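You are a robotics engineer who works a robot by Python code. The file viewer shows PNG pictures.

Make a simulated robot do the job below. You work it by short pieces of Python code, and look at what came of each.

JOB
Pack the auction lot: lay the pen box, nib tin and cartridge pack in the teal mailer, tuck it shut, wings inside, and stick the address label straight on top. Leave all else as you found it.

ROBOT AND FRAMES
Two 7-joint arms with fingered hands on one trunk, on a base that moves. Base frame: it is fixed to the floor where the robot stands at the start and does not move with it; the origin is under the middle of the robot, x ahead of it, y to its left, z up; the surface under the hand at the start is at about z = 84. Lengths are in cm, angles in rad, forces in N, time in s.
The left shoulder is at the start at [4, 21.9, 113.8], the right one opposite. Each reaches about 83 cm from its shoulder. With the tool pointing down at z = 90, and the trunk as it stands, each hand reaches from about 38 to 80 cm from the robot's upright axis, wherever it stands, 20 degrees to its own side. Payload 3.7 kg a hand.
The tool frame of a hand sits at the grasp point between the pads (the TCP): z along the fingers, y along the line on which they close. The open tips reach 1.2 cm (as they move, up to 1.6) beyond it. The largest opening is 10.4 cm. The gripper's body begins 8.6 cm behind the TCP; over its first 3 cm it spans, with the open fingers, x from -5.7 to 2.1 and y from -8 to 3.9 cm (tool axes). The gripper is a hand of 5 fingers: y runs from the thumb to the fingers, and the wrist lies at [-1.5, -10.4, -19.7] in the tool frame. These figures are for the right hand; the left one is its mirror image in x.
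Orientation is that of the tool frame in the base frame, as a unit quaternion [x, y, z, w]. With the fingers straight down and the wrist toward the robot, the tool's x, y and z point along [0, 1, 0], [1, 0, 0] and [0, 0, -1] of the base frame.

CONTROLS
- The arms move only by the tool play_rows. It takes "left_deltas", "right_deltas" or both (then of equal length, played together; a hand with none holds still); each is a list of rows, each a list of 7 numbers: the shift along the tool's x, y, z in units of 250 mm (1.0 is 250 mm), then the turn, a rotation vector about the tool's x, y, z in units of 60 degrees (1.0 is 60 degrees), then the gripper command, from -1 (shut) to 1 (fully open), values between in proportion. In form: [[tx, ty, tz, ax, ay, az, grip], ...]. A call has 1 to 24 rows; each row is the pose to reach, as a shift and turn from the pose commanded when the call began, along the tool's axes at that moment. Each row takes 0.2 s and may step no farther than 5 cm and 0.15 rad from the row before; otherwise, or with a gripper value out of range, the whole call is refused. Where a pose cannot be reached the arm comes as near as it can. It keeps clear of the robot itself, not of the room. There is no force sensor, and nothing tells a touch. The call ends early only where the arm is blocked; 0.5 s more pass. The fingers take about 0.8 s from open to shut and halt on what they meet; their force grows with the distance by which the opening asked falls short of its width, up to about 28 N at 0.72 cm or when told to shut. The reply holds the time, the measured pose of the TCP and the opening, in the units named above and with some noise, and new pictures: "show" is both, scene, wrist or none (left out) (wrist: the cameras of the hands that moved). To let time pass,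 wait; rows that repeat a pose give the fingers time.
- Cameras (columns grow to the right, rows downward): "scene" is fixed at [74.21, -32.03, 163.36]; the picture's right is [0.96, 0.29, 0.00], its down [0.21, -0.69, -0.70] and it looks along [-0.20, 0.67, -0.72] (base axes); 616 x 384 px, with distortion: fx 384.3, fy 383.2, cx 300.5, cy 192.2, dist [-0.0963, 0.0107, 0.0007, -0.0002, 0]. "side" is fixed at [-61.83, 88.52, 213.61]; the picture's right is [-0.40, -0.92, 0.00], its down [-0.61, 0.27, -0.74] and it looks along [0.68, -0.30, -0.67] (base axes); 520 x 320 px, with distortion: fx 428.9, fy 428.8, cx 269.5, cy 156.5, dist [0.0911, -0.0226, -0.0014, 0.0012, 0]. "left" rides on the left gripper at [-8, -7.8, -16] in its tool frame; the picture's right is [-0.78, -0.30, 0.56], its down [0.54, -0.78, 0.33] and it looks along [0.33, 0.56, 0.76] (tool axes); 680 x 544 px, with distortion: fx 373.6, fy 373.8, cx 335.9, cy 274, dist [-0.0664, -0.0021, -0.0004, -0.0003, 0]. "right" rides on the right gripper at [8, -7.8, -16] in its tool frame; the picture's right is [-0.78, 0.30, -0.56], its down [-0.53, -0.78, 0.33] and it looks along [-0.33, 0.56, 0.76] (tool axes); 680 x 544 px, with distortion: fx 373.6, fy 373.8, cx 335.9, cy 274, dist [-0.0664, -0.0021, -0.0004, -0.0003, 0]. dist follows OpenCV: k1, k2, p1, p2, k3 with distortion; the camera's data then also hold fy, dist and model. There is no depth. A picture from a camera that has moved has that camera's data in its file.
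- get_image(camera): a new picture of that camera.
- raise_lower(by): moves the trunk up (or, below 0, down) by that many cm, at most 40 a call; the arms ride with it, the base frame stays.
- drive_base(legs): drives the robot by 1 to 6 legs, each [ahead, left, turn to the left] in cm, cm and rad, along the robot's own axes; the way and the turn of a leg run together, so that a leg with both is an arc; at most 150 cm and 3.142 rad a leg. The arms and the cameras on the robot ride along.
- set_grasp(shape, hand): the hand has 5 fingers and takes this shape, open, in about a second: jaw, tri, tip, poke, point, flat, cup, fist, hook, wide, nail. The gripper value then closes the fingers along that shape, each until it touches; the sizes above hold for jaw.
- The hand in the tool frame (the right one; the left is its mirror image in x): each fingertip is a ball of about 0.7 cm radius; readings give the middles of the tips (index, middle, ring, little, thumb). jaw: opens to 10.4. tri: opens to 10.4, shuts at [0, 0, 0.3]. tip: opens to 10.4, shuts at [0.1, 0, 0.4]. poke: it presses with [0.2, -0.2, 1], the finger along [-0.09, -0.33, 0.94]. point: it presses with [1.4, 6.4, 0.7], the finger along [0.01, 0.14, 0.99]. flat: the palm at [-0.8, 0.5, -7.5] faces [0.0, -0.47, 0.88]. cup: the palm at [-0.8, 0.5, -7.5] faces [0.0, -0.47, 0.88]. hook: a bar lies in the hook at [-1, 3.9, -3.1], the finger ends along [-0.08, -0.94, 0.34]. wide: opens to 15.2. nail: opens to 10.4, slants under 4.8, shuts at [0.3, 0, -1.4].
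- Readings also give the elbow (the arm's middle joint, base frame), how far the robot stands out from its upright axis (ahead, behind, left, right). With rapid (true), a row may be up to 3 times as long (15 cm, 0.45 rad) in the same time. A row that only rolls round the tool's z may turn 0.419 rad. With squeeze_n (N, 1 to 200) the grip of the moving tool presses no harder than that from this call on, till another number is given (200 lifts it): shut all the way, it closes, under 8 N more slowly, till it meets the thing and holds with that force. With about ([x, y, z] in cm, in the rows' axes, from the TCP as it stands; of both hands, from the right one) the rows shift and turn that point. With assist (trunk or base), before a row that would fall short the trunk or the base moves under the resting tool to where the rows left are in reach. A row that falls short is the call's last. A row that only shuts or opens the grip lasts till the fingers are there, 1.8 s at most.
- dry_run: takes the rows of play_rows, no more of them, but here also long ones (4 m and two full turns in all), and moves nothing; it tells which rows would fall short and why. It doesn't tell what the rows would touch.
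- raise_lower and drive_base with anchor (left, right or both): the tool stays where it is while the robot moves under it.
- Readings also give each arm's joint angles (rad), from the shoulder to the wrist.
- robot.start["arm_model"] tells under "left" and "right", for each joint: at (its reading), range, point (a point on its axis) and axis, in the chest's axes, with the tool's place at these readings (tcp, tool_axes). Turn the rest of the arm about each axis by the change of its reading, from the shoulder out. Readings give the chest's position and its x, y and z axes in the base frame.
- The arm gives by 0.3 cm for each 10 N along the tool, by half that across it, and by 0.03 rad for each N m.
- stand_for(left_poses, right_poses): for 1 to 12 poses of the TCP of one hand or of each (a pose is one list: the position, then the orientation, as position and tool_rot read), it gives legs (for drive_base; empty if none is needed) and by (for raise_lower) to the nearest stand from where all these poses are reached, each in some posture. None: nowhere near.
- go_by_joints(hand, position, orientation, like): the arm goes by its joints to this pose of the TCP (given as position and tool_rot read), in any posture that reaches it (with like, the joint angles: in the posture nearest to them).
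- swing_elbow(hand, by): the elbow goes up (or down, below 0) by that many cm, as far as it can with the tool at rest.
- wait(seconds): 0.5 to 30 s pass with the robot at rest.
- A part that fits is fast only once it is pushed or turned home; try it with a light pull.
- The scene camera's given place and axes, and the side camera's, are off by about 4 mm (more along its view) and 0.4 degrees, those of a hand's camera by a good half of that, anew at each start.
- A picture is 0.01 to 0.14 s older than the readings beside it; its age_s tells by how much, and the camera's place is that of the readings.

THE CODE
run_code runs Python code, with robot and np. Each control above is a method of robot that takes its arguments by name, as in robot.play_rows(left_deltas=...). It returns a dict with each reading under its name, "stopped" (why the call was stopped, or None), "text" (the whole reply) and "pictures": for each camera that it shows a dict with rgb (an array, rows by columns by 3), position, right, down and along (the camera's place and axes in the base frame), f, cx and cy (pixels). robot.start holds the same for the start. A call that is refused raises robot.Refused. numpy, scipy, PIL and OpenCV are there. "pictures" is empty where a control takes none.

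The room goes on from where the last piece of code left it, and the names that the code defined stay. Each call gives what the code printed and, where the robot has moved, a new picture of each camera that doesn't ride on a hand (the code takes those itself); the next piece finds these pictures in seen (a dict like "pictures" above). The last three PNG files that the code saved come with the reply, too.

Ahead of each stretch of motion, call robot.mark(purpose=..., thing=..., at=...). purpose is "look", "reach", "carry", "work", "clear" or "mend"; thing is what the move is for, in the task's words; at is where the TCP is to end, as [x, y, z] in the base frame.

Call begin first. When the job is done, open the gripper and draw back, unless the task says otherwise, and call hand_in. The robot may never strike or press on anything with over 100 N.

Request:
begin()

```text
The code runs in /workdir/runs/start0.
time: 0.0
left_position: [31.59, 44.46, 103.39]
left_tool_rot: [0.707, 0.707, 0.0, 0.0]
left_grip_width: 10.35
left_shape: jaw
left_fingertips: [[-0.56, 5.81, 0.21], [1.19, 5.86, 0.42], [2.74, 6.03, -0.03], [4.17, 5.72, -1.88], [-0.02, -5.85, 0.17]]
left_joint angles: [-0.262, 1.122, 1.019, 2.225, 1.389, -1.782, 0.264]
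left_elbow: [1.73, 51.23, 101.66]
right_position: [53.19, 4.62, 100.51]
right_tool_rot: [0.707, 0.707, -0.001, 0.0]
right_grip_width: 10.34
right_shape: jaw
right_fingertips: [[0.54, 5.78, 0.32], [-1.14, 5.85, 0.45], [-2.8, 5.93, -0.03], [-4.33, 5.69, -1.96], [0.04, -5.84, 0.17]]
right_joint angles: [1.363, 0.086, -1.093, 1.555, 0.682, -1.806, 1.14]
right_elbow: [34.88, -22.9, 108.09]
trunk travel left (down, up): [-37.5, 9.6]
robot x, y, heading: [0.08, 0.14, -0.003]
stands out: [60.8, 36.0, 58.1, 29.2]
chest position: [0.2, 0.26, 113.72]
chest axes: [[1.0, 0.0, -0.0013], [0.0, 1.0, -0.0022], [0.0013, 0.0022, 1.0]]
at 0 s; pictures: scene, side
```

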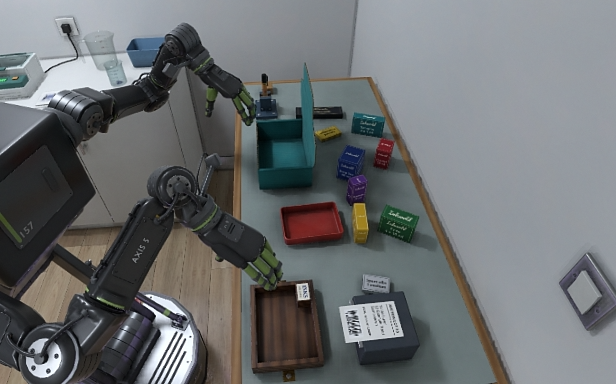

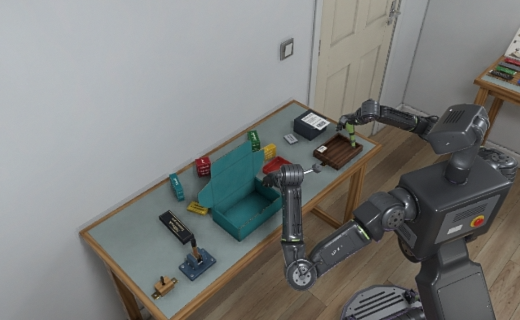

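```python
import numpy as np, cv2
from PIL import Image
print(robot.start.keys())
print(robot.start['arm_model'])
P={}
for c in ['scene','side','left','right']:
    r=robot.get_image(camera=c)
    P[c]=r['pictures'][c]
    print(c,{k:v for k,v in P[c].items() if k!='rgb'})
def save(name,rgb,box=None,s=1):
    im=Image.fromarray(np.asarray(rgb).astype(np.uint8))
    if box: im=im.crop(box)
    im=im.resize((int(im.width*s),int(im.height*s)),Image.LANCZOS)
    im.save(name)
save('a.png',P['scene']['rgb'],(210,40,500,384),3.5)
save('l.png',P['left']['rgb'],None,1.5)
save('r.png',P['right']['rgb'],None,1.5)
```

```text
dict_keys(['stopped', 'text', 'time', 'left_position', 'left_tool_rot', 'left_grip_width', 'left_shape', 'left_fingertips', 'left_joint angles', 'left_elbow', 'right_position', 'right_tool_rot', 'right_grip_width', 'right_shape', 'right_fingertips', 'right_joint angles', 'right_elbow', 'trunk travel left (down, up)', 'robot x, y, heading', 'stands out', 'chest position', 'chest axes', 'pictures', 'arm_model'])
{'left': {'at': [-0.26162, 1.1219, 1.0184, 2.22495, 1.38928, -1.78146, 0.26267], 'range': [[-1.15192, 2.96706], [-0.40143, 2.56563], [-2.56563, 2.56563], [0.03491, 2.51327], [-2.86234, 2.86234], [-2.00713, 2.00713], [-3.00197, 3.00197]], 'point': [[3.86, 14.81, 0.1], [3.86, 21.66, 0.11], [2.79, 30.24, -3.86], [1.72, 51.0, -11.91], [8.28, 50.48, -4.95], [20.76, 45.37, 9.7], [24.08, 45.38, 5.31]], 'axis': [[0.0, -1.0, -0.0022], [0.9663, 0.0006, -0.2574], [0.1117, -0.9018, 0.4174], [0.7009, -0.2262, -0.6764], [-0.627, 0.2566, -0.7355], [-0.2079, -0.9651, -0.1595], [-0.603, -0.0019, 0.7977]], 'slides': [False, False, False, False, False, False, False], 'tcp': [31.23, 43.92, -10.01], 'tool_axes': [[0.0007, 1.0, 0.0029], [1.0, -0.0007, 0.0015], [0.0015, 0.0029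, -1.0]]}, 'right': {'at': [1.36328, 0.08465, -1.09205, 1.55456, 0.68242, -1.80659, 1.14022], 'range': [[-1.15192, 2.96706], [-0.40143, 2.56563], [-2.56563, 2.56563], [0.03491, 2.51327], [-2.86234, 2.86234], [-2.00713, 2.00713], [-3.00197, 3.00197]], 'point': [[3.86, -15.31, 0.03], [3.86, -22.17, 0.01], [13.14, -22.97, -1.93], [35.13, -23.07, -5.59], [38.79, -15.0, -1.95], [42.45, 2.56, 6.69], [45.77, 2.57, 2.31]], 'axis': [[0.0, -1.0, -0.0022], [-0.2049, 0.0022, -0.9788], [0.9753, -0.0841, -0.2043], [0.1437, -0.4609, 0.8757], [0.1837, 0.882, 0.434], [0.7248, -0.4198, 0.5463], [0.6027, 0.0023, -0.798]], 'slides': [False, False, False, False, False, False, False], 'tcp': [52.92, 4.12, -13.01], 'tool_axes': [[0.0007, 1.0, 0.0034], [1.0, -0.0007, 0.0011], [0.0011, 0.0034, -1.0]]}}
scene {'position': array([ 74.21, -32.03, 163.36]), 'right': array([0.9575, 0.2884, 0.    ]), 'down': array([ 0.2072, -0.6878, -0.6957]), 'along': array([-0.2007,  0.6661, -0.7183]), 'f': 384.3, 'cx': 300.5, 'cy': 192.2, 'fy': 383.2, 'dist': array([-0.0963,  0.0107,  0.0007, -0.0002,  0.    ]), 'model': 'radial', 'age_s': 0.03}
side {'position': array([-61.83,  88.52, 213.61]), 'right': array([-0.3982, -0.9173,  0.    ]), 'down': array([-0.6137,  0.2664, -0.7433]), 'along': array([ 0.6818, -0.2959, -0.669 ]), 'f': 428.9, 'cx': 269.5, 'cy': 156.5, 'fy': 428.8, 'dist': array([ 0.0911, -0.0226, -0.0014,  0.0012,  0.    ]), 'model': 'radial', 'age_s': 0.035}
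left {'position': array([ 23.78,  36.33, 119.37]), 'right': array([-0.2972, -0.7769, -0.555 ]), 'down': array([-0.7764,  0.535 , -0.3333]), 'along': array([ 0.5559,  0.3317, -0.7622]), 'f': 373.6, 'cx': 335.9, 'cy': 274.0, 'fy': 373.8, 'dist': array([-0.0664, -0.0021, -0.0004, -0.0003,  0.    ]), 'model': 'radial', 'age_s': 0.04}
right {'position': array([ 45.37,  12.77, 116.72]), 'right': array([ 0.2963, -0.775 ,  0.5581]), 'down': array([-0.7779, -0.5349, -0.3297]), 'along': array([ 0.554 , -0.3364, -0.7615]), 'f': 373.6, 'cx': 335.9, 'cy': 274.0, 'fy': 373.8, 'dist': array([-0.0664, -0.0021, -0.0004, -0.0003,  0.    ]), 'model': 'radial', 'age_s': 0.051}
at 0 s; pictures: a.png, l.png, r.png
```

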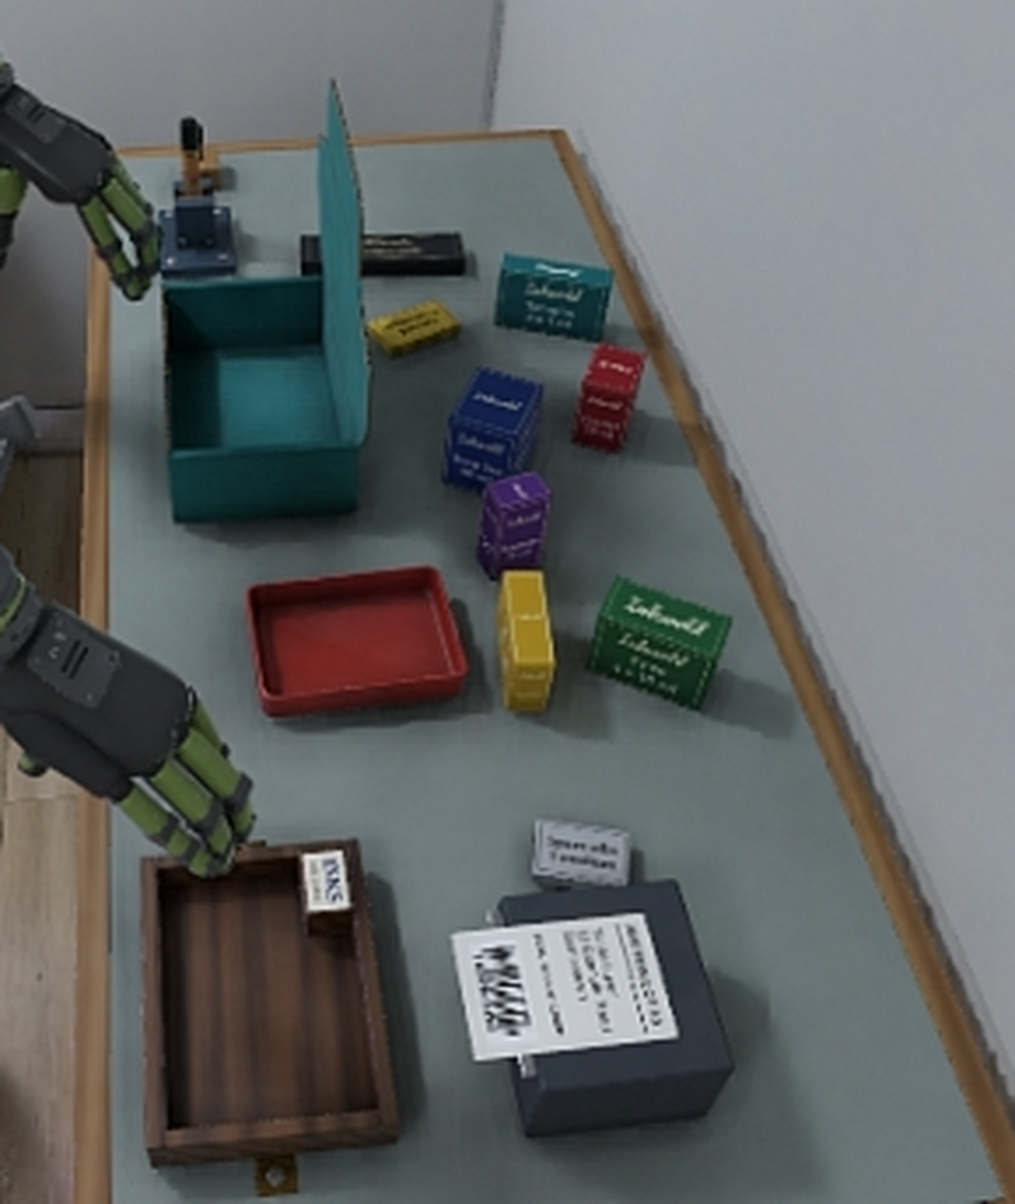

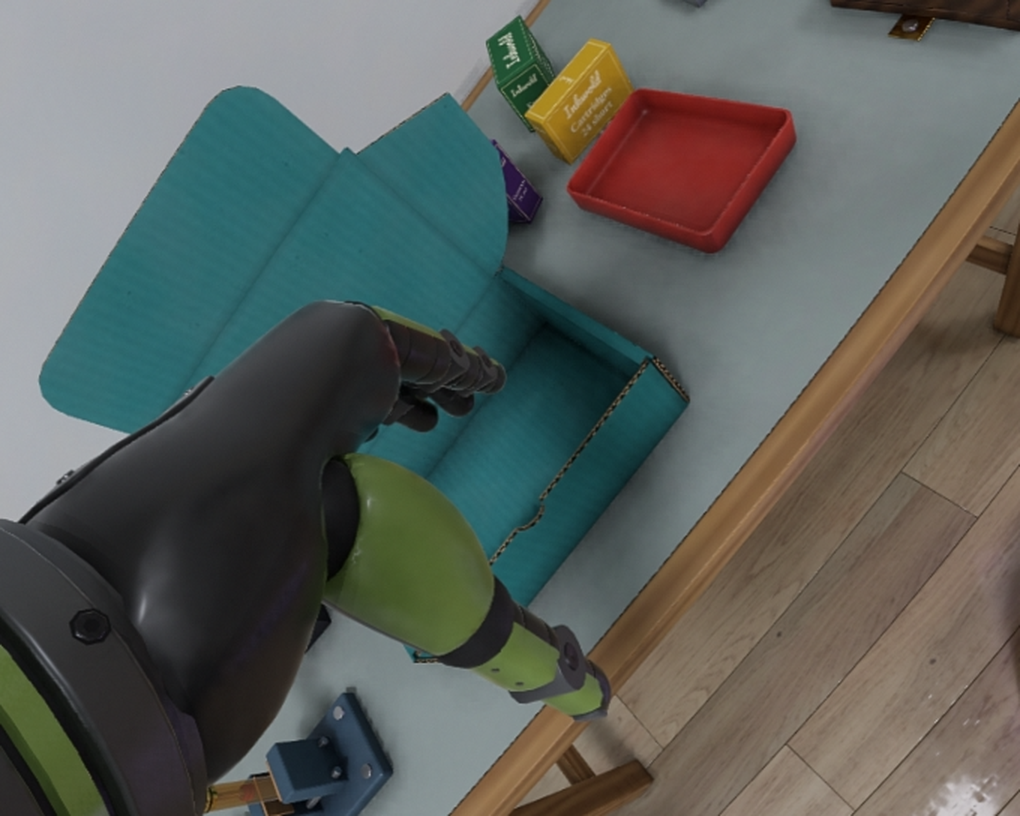

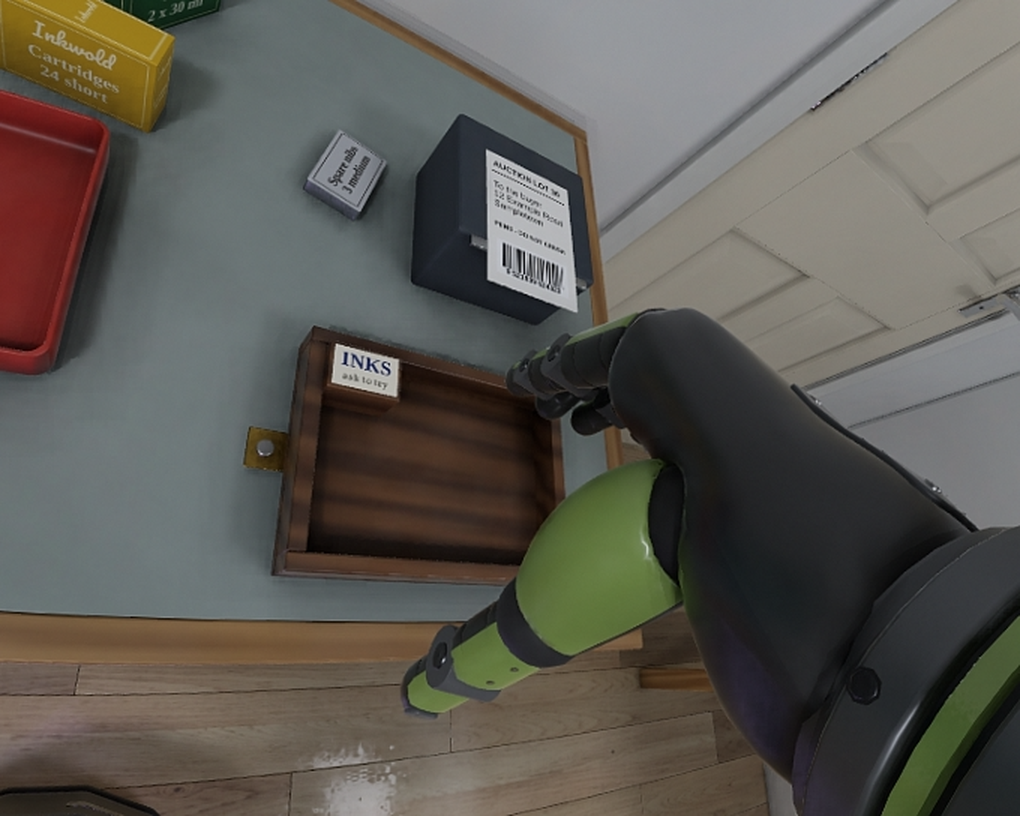

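```python
def avg(c,n=8):
    a=[robot.get_image(camera=c)['pictures'][c] for i in range(n)]
    p=dict(a[-1]); p['rgb']=np.mean([x['rgb'].astype(float) for x in a],0)
    return p
for c in P: P[c]=avg(c)
P0=dict(P)
save('a.png',P['scene']['rgb'],(240,55,410,215),7)
save('b.png',P['side']['rgb'],(120,90,380,310),5)
save('c.png',P['scene']['rgb'],None,2.5)
print(robot.start['text'])
```

```text
time: 0.0
left_position: [31.59, 44.46, 103.39]
left_tool_rot: [0.707, 0.707, 0.0, 0.0]
left_grip_width: 10.35
left_shape: jaw
left_fingertips: [[-0.56, 5.81, 0.21], [1.19, 5.86, 0.42], [2.74, 6.03, -0.03], [4.17, 5.72, -1.88], [-0.02, -5.85, 0.17]]
left_joint angles: [-0.262, 1.122, 1.019, 2.225, 1.389, -1.782, 0.264]
left_elbow: [1.73, 51.23, 101.66]
right_position: [53.19, 4.62, 100.51]
right_tool_rot: [0.707, 0.707, -0.001, 0.0]
right_grip_width: 10.34
right_shape: jaw
right_fingertips: [[0.54, 5.78, 0.32], [-1.14, 5.85, 0.45], [-2.8, 5.93, -0.03], [-4.33, 5.69, -1.96], [0.04, -5.84, 0.17]]
right_joint angles: [1.363, 0.086, -1.093, 1.555, 0.682, -1.806, 1.14]
right_elbow: [34.88, -22.9, 108.09]
trunk travel left (down, up): [-37.5, 9.6]
robot x, y, heading: [0.08, 0.14, -0.003]
stands out: [60.8, 36.0, 58.1, 29.2]
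chest position: [0.2, 0.26, 113.72]
chest axes: [[1.0, 0.0, -0.0013], [0.0, 1.0, -0.0022], [0.0013, 0.0022, 1.0]]
at 0 s; pictures: a.png, b.png, c.png
```

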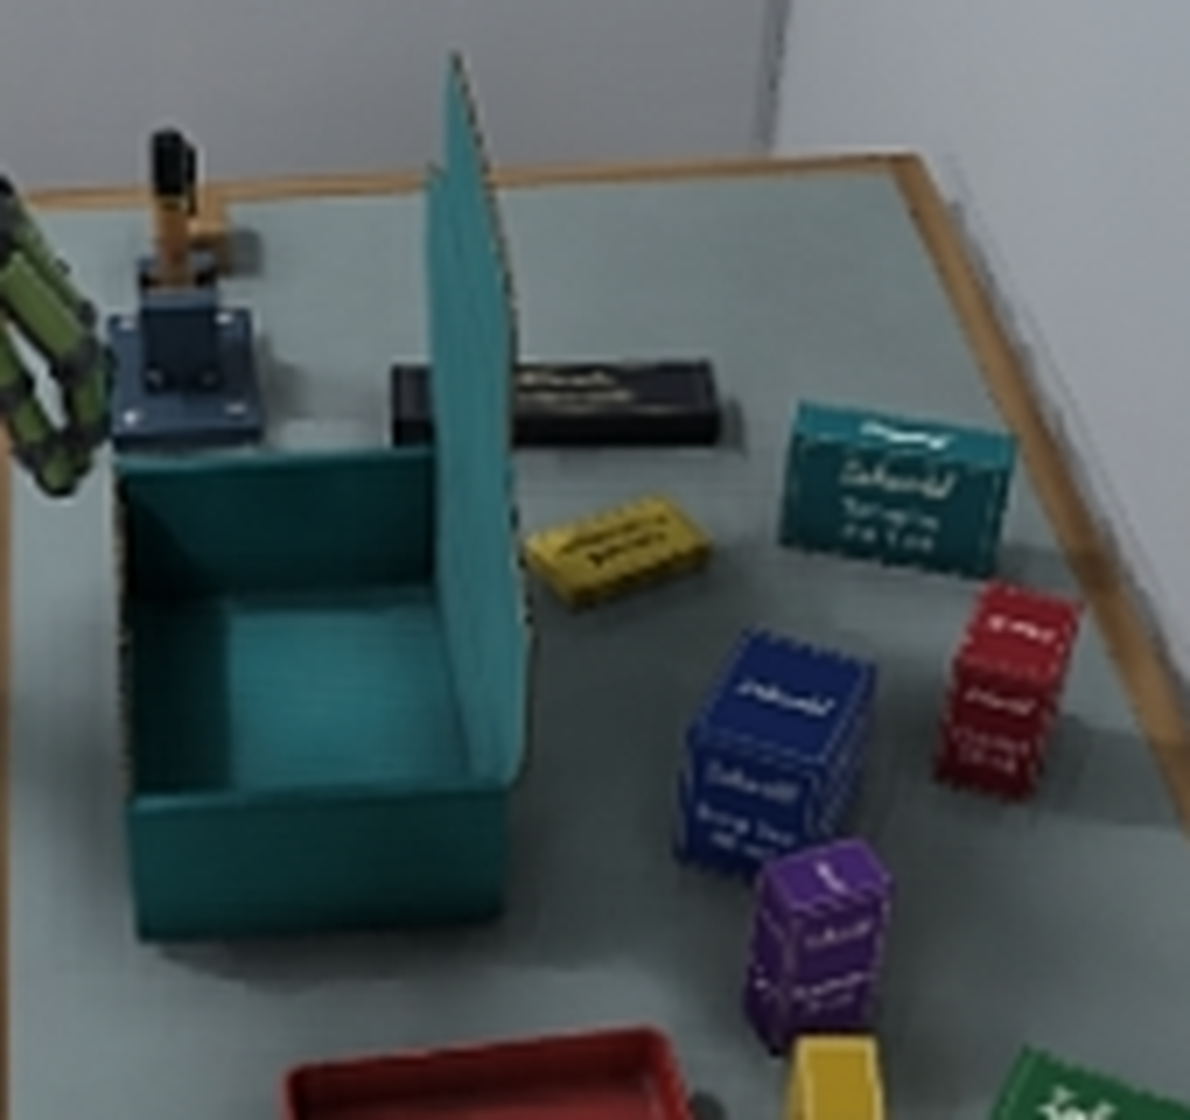

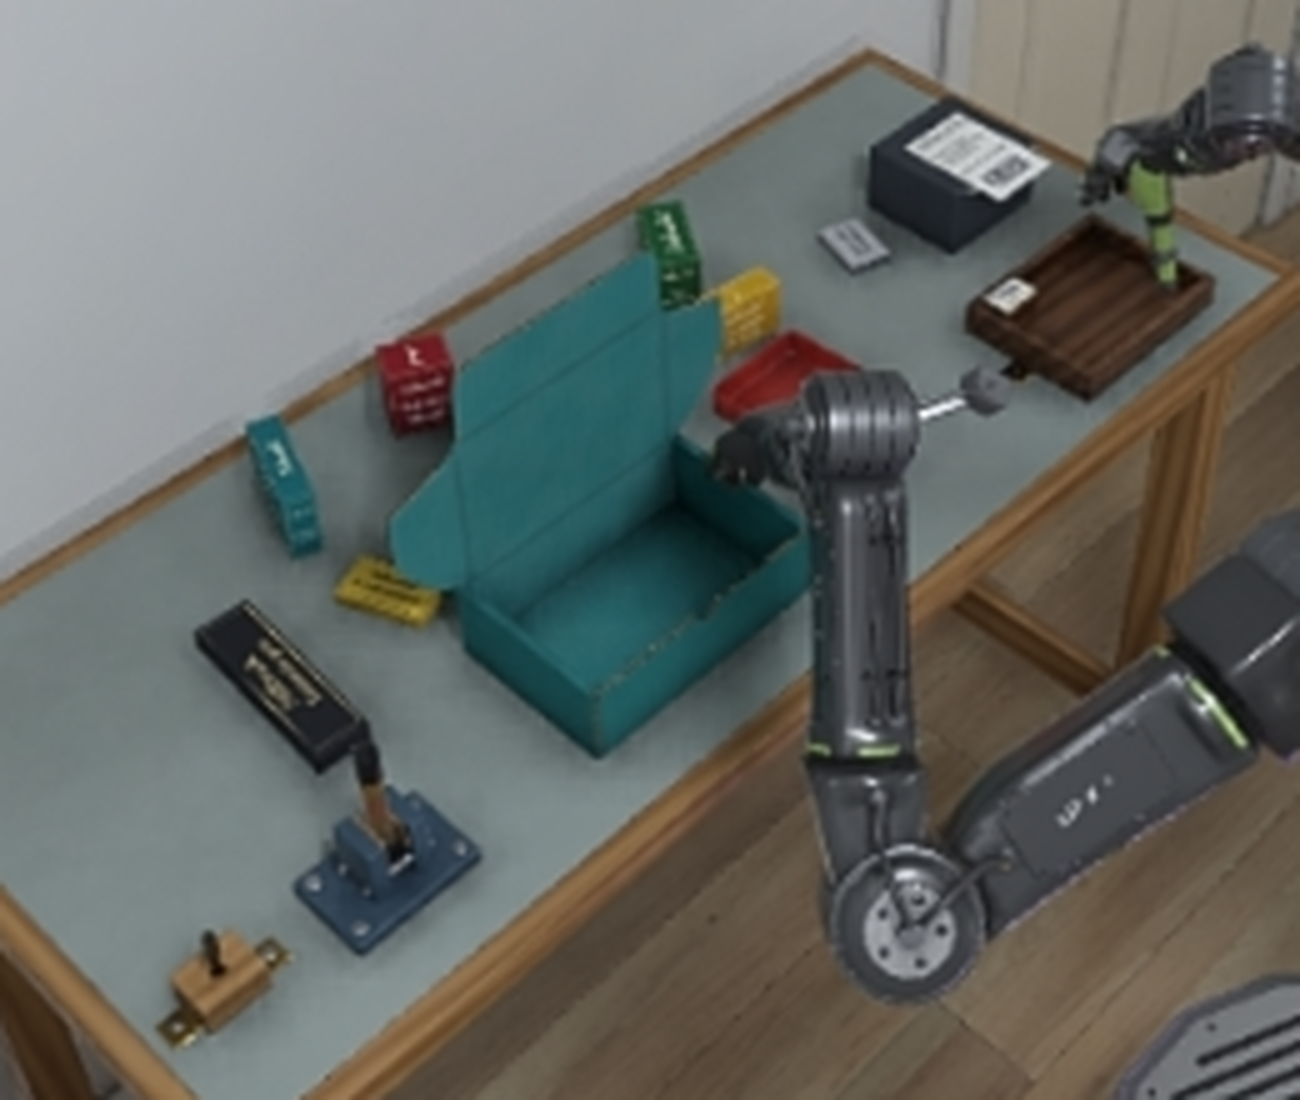

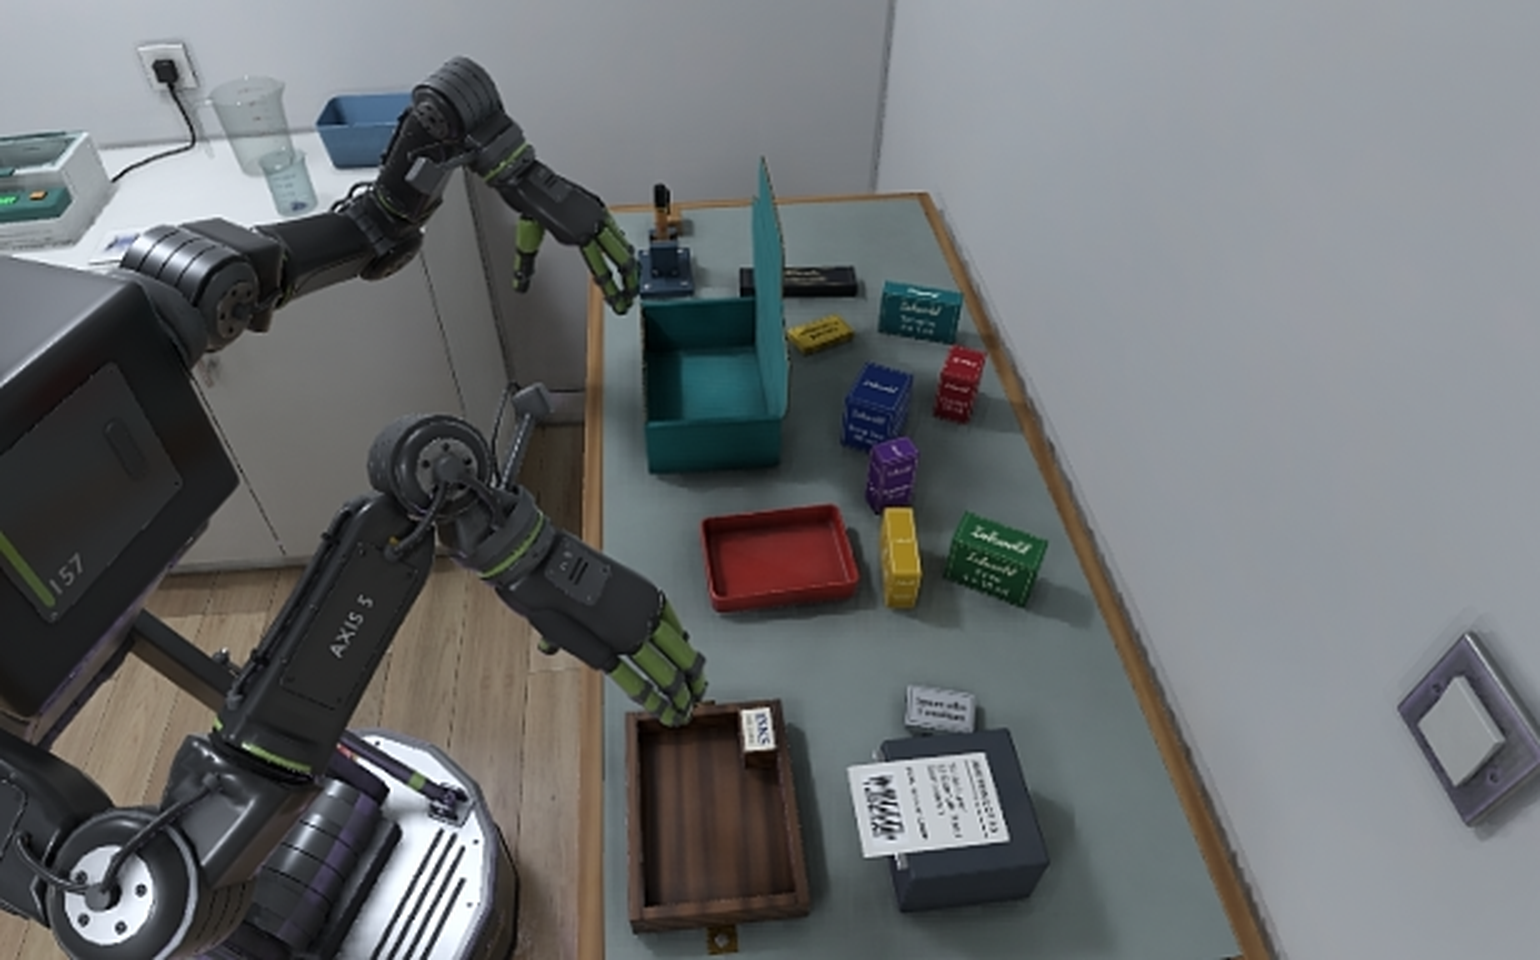

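```python
from scipy.spatial.transform import Rotation as R, Slerp
np.set_printoptions(precision=2,suppress=True,linewidth=160)
def Kof(p): return np.array([[p['f'],0,p['cx']],[0,p.get('fy',p['f']),p['cy']],[0,0,1.]])
def Rof(p):
    M=np.array([p['right'],p['down'],p['along']],float).T
    u,s,vt=np.linalg.svd(M); return u@vt
def ray(p,uv):
    x=cv2.undistortPointsIter(np.array([[uv]],float),Kof(p),np.array(p['dist'],float),None,None,(3,50,1e-9))[0,0]
    d=Rof(p)@np.array([x[0],x[1],1]); return np.array(p['position'],float),d/np.linalg.norm(d)
def proj(p,X):
    X=np.atleast_2d(np.array(X,float))
    c=(X-p['position'])@Rof(p)
    uv,_=cv2.projectPoints(c,np.zeros(3),np.zeros(3),Kof(p),np.array(p['dist'],float))
    return uv[:,0]
def onz(p,uv,z):
    o,d=ray(p,uv); return o+d*(z-o[2])/d[2]
def tri(obs):
    A=np.zeros((3,3));b=np.zeros(3);rs=[]
    for p,uv in obs:
        o,d=ray(p,uv);M=np.eye(3)-np.outer(d,d);A+=M;b+=M@o;rs.append((o,M))
    X=np.linalg.solve(A,b)
    return X,np.array([np.linalg.norm(M@(X-o)) for o,M in rs])
def zoom(name,p,box,s,pts=None,lines=None,step=None,gain=1.0,gamma=1.0):
    x0,y0,x1,y1=box
    a=np.clip(255*(np.clip(p['rgb']*gain,0,255)/255.)**gamma,0,255).astype(np.uint8)
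    im=np.array(Image.fromarray(a).crop(box).resize((int((x1-x0)*s),int((y1-y0)*s)),Image.BICUBIC))
    f=lambda uv:(int(round((uv[0]-x0+.5)*s-.5)),int(round((uv[1]-y0+.5)*s-.5)))
    if step:
        for x in range((x0//step+1)*step,x1,step):
            q=f((x,y0)); cv2.line(im,(q[0],0),(q[0],10),(255,255,0),1); cv2.putText(im,str(x),(q[0]-12,22),0,.4,(255,255,0),1)
            for y in range((y0//step+1)*step,y1,step): cv2.circle(im,f((x,y)),1,(255,255,0),-1)
        for y in range((y0//step+1)*step,y1,step):
            q=f((x0,y)); cv2.line(im,(0,q[1]),(10,q[1]),(255,255,0),1); cv2.putText(im,str(y),(12,q[1]+4),0,.4,(255,255,0),1)
    if pts is not None:
        for uv in proj(p,pts): cv2.circle(im,f(uv),3,(255,0,255),1)
    if lines is not None:
        for L in lines:
            L=np.array(L,float)
            for a_,b_ in zip(L[:-1],L[1:]):
                S=a_+np.linspace(0,1,8)[:,None]*(b_-a_)
                if np.any((S-p['position'])@Rof(p)[:,2]<1): continue
                uv=proj(p,S)
                for i in range(7): cv2.line(im,f(uv[i]),f(uv[i+1]),(255,0,255),1,cv2.LINE_AA)
    Image.fromarray(im).save(name)
sc,sd,lf,rt=[P0[c] for c in ['scene','side','left','right']]
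A=lambda x,y:(240+(x+.5)/7-.5,55+(y+.5)/7-.5)
B=lambda x,y:(120+(x+.5)/5-.5,90+(y+.5)/5-.5)
L=lambda x,y:((x+.5)/1.5-.5,(y+.5)/1.5-.5)
print('front right top',tri([(sc,A(131,803)),(lf,L(651,357)),(sd,B(808,520))]))
print('front right bot',tri([(sc,A(140,940)),(lf,L(689,401))]))
print('back right top',tri([(sc,A(508,785)),(lf,L(503,268)),(sd,B(677,430))]))
print('front left top',tri([(sc,A(116,458)),(sd,B(597,695))]))
print('lid right top',tri([(lf,L(347,149)),(sd,B(660,312))]))
print('table',onz(sc,A(918,155),84),onz(sd,B(870,50),84),onz(sd,B(1290,272),84))
zoom('a.png',lf,(0,30,500,480),2.4,step=20)
zoom('b.png',rt,(180,50,420,240),5,step=20)
zoom('c.png',sc,(330,260,440,375),9,step=10)
```

```text
front right top (array([40.78, 38.92, 92.13]), array([0.13, 0.31, 0.27]))
front right bot (array([40.82, 38.55, 85.14]), array([0.14, 0.14]))
back right top (array([54.43, 44.49, 91.78]), array([0.17, 0.23, 0.27]))
front left top (array([31.43, 60.22, 92.13]), array([0.35, 0.35]))
lid right top (array([ 53.89,  45.57, 105.66]), array([0.53, 0.53]))
table [ 60.61 113.77  84.  ] [106.41   1.62  84.  ] [ 58.23 -18.22  84.  ]
at 0 s; pictures: a.png, b.png, c.png
```

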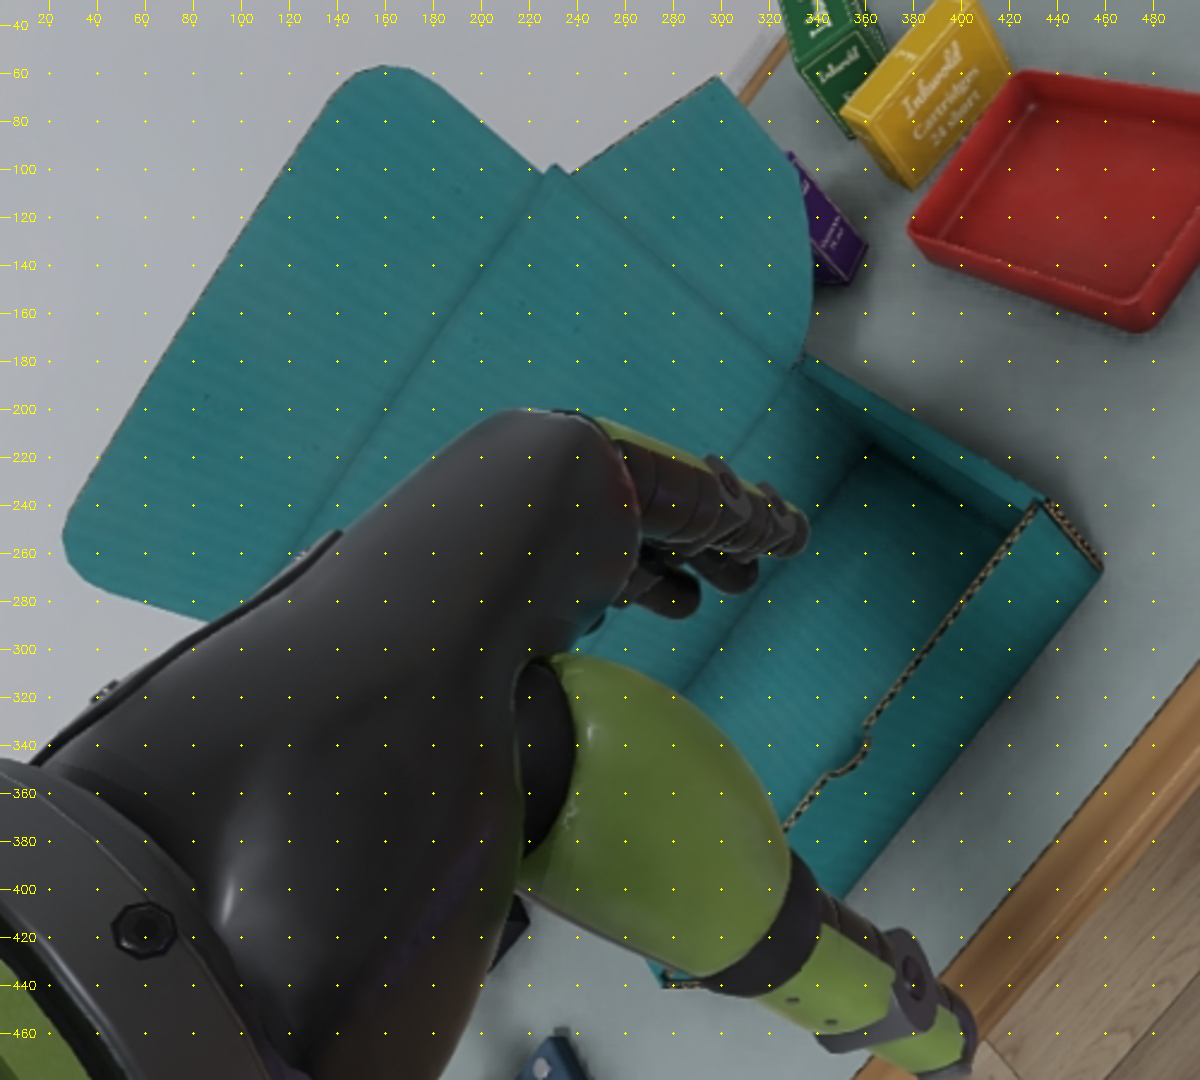

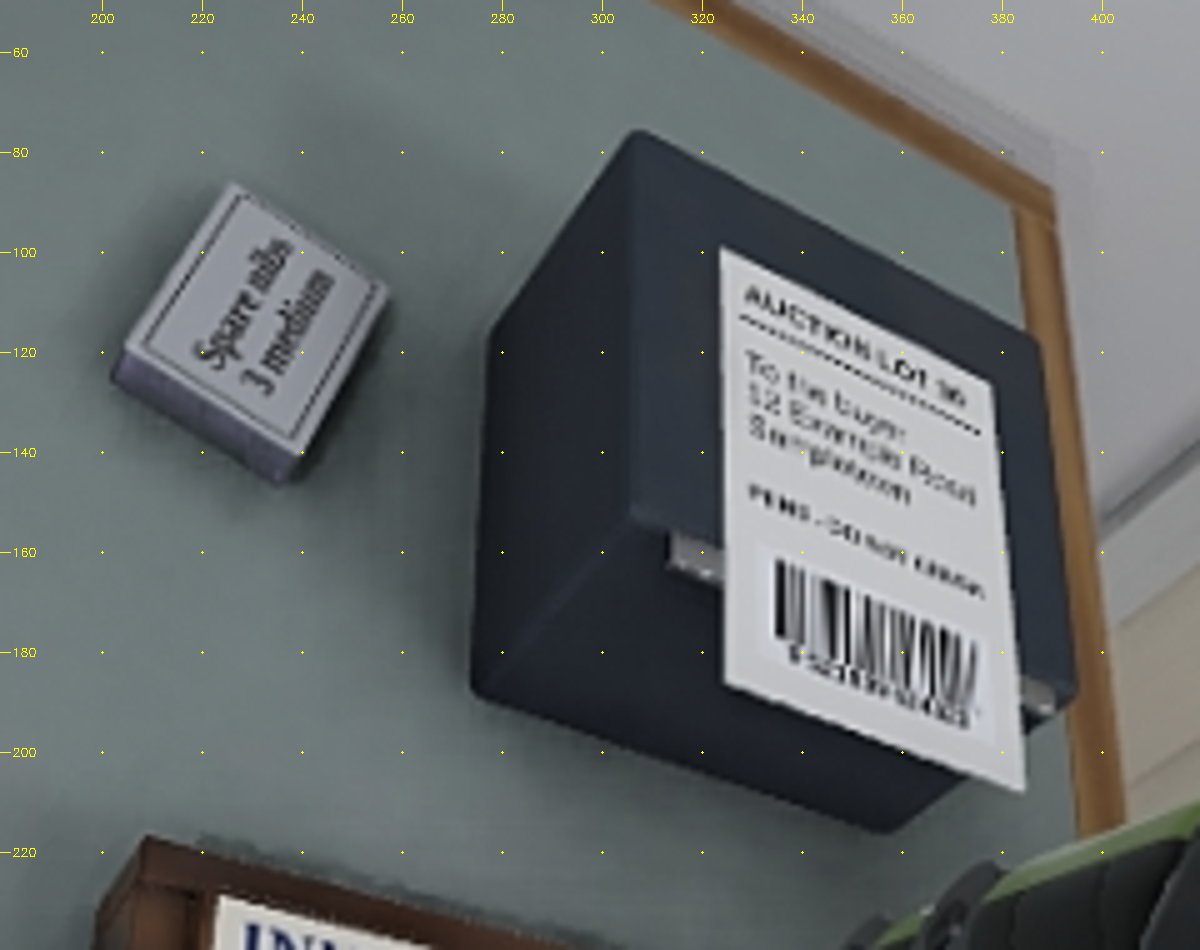

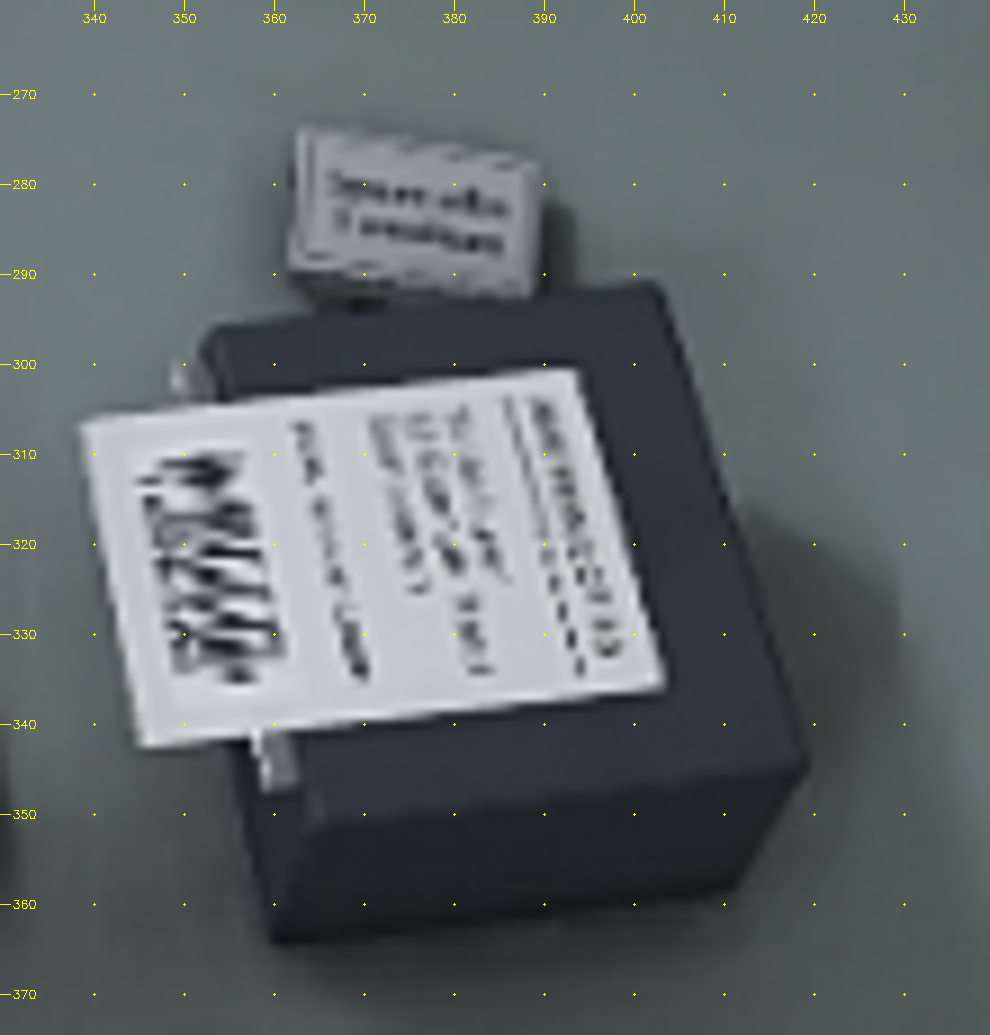

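```python
zoom('a.png',sc,(240,190,430,384),6,step=10)
zoom('b.png',sd,(230,90,390,200),8,step=10)
zoom('c.png',sd,(145,135,295,260),8,step=10)
```

```text
at 0 s; pictures: a.png, b.png, c.png
```

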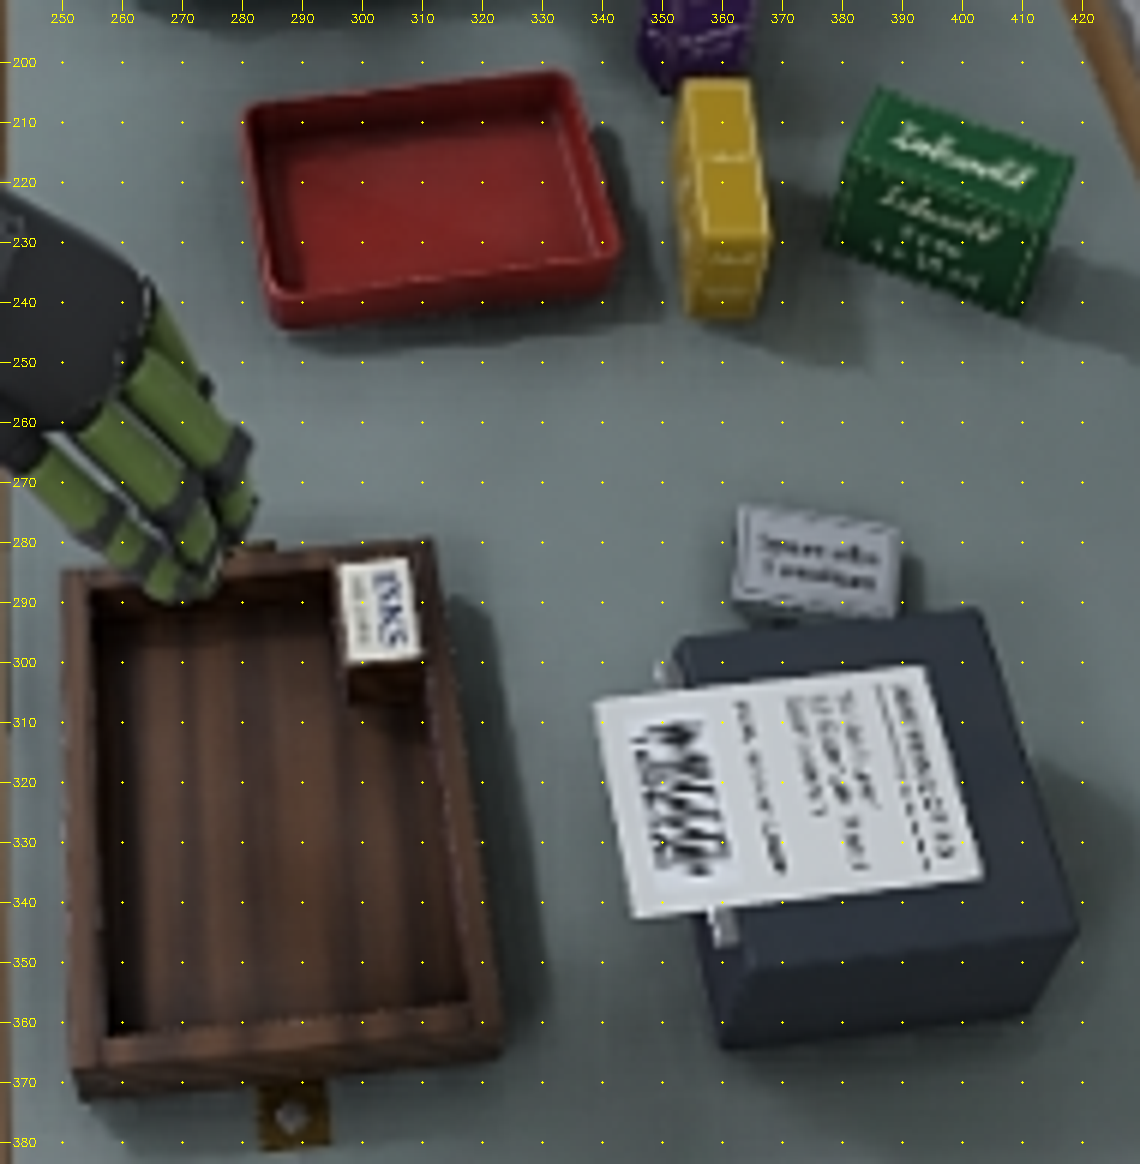

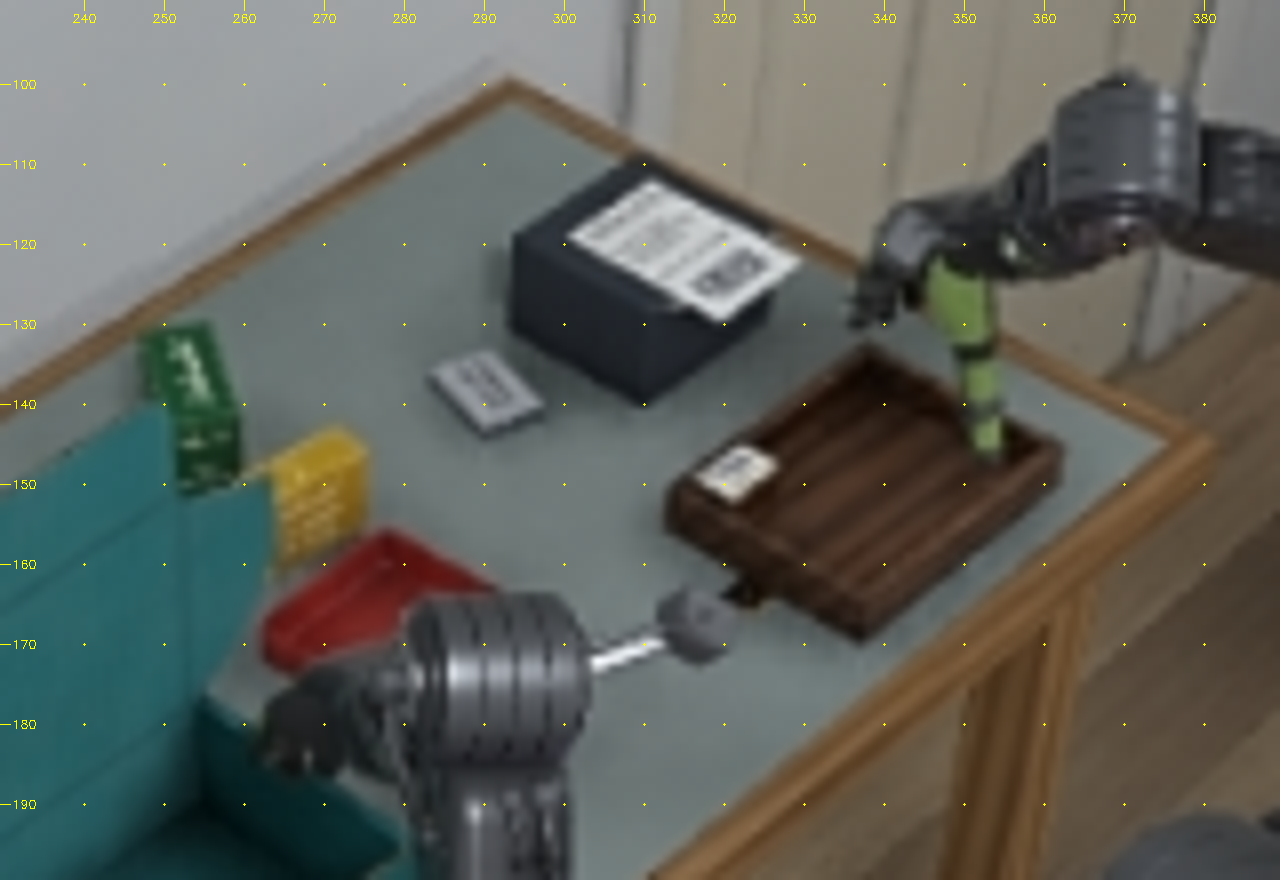

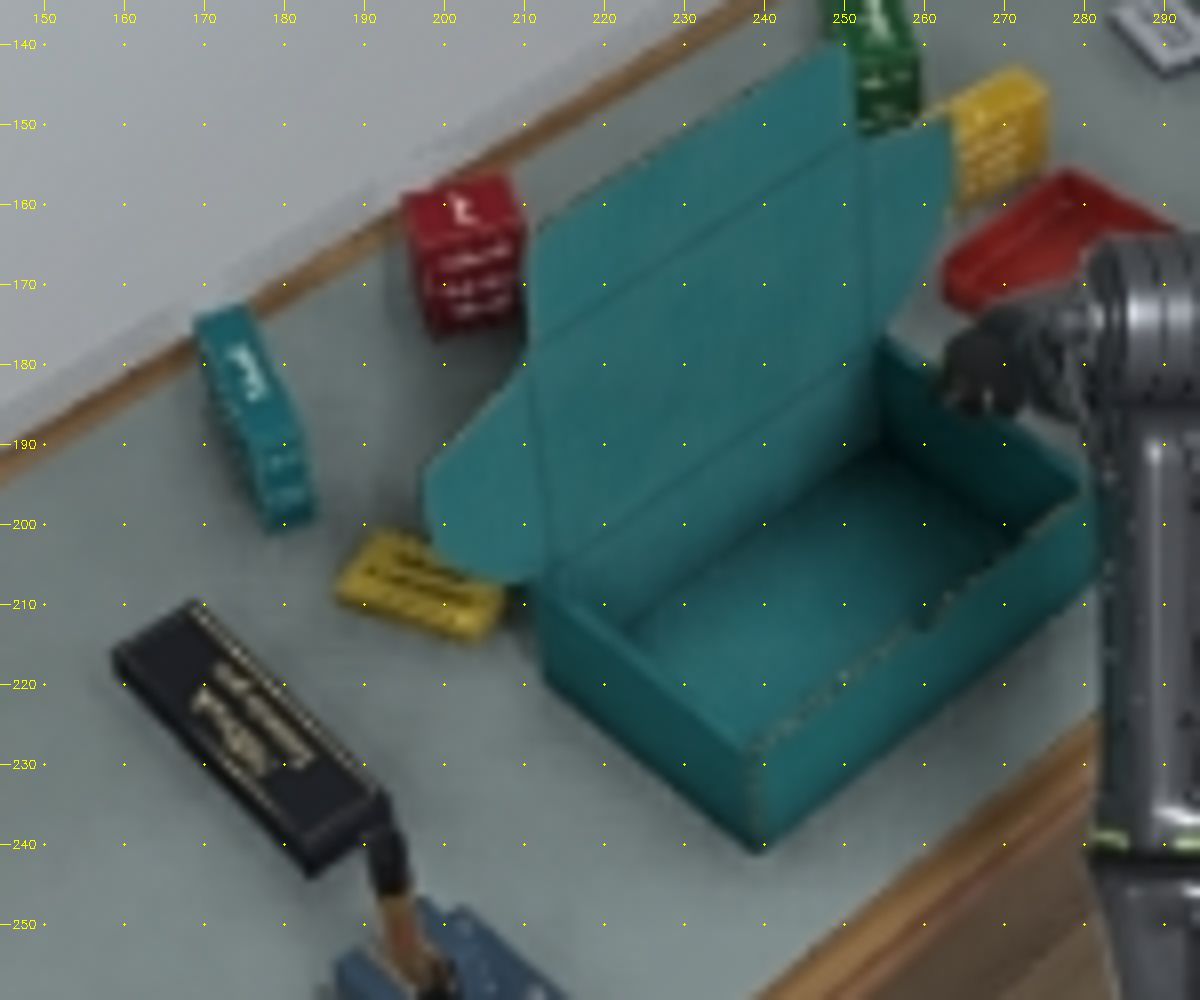

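```python
zoom('a.png',rt,(0,0,400,420),2.8,step=20)
zoom('b.png',lf,(310,0,680,200),3.6,step=20)
zoom('c.png',sc,(245,58,365,198),8.5,step=10,gamma=0.7)
```

```text
at 0 s; pictures: a.png, b.png, c.png
```

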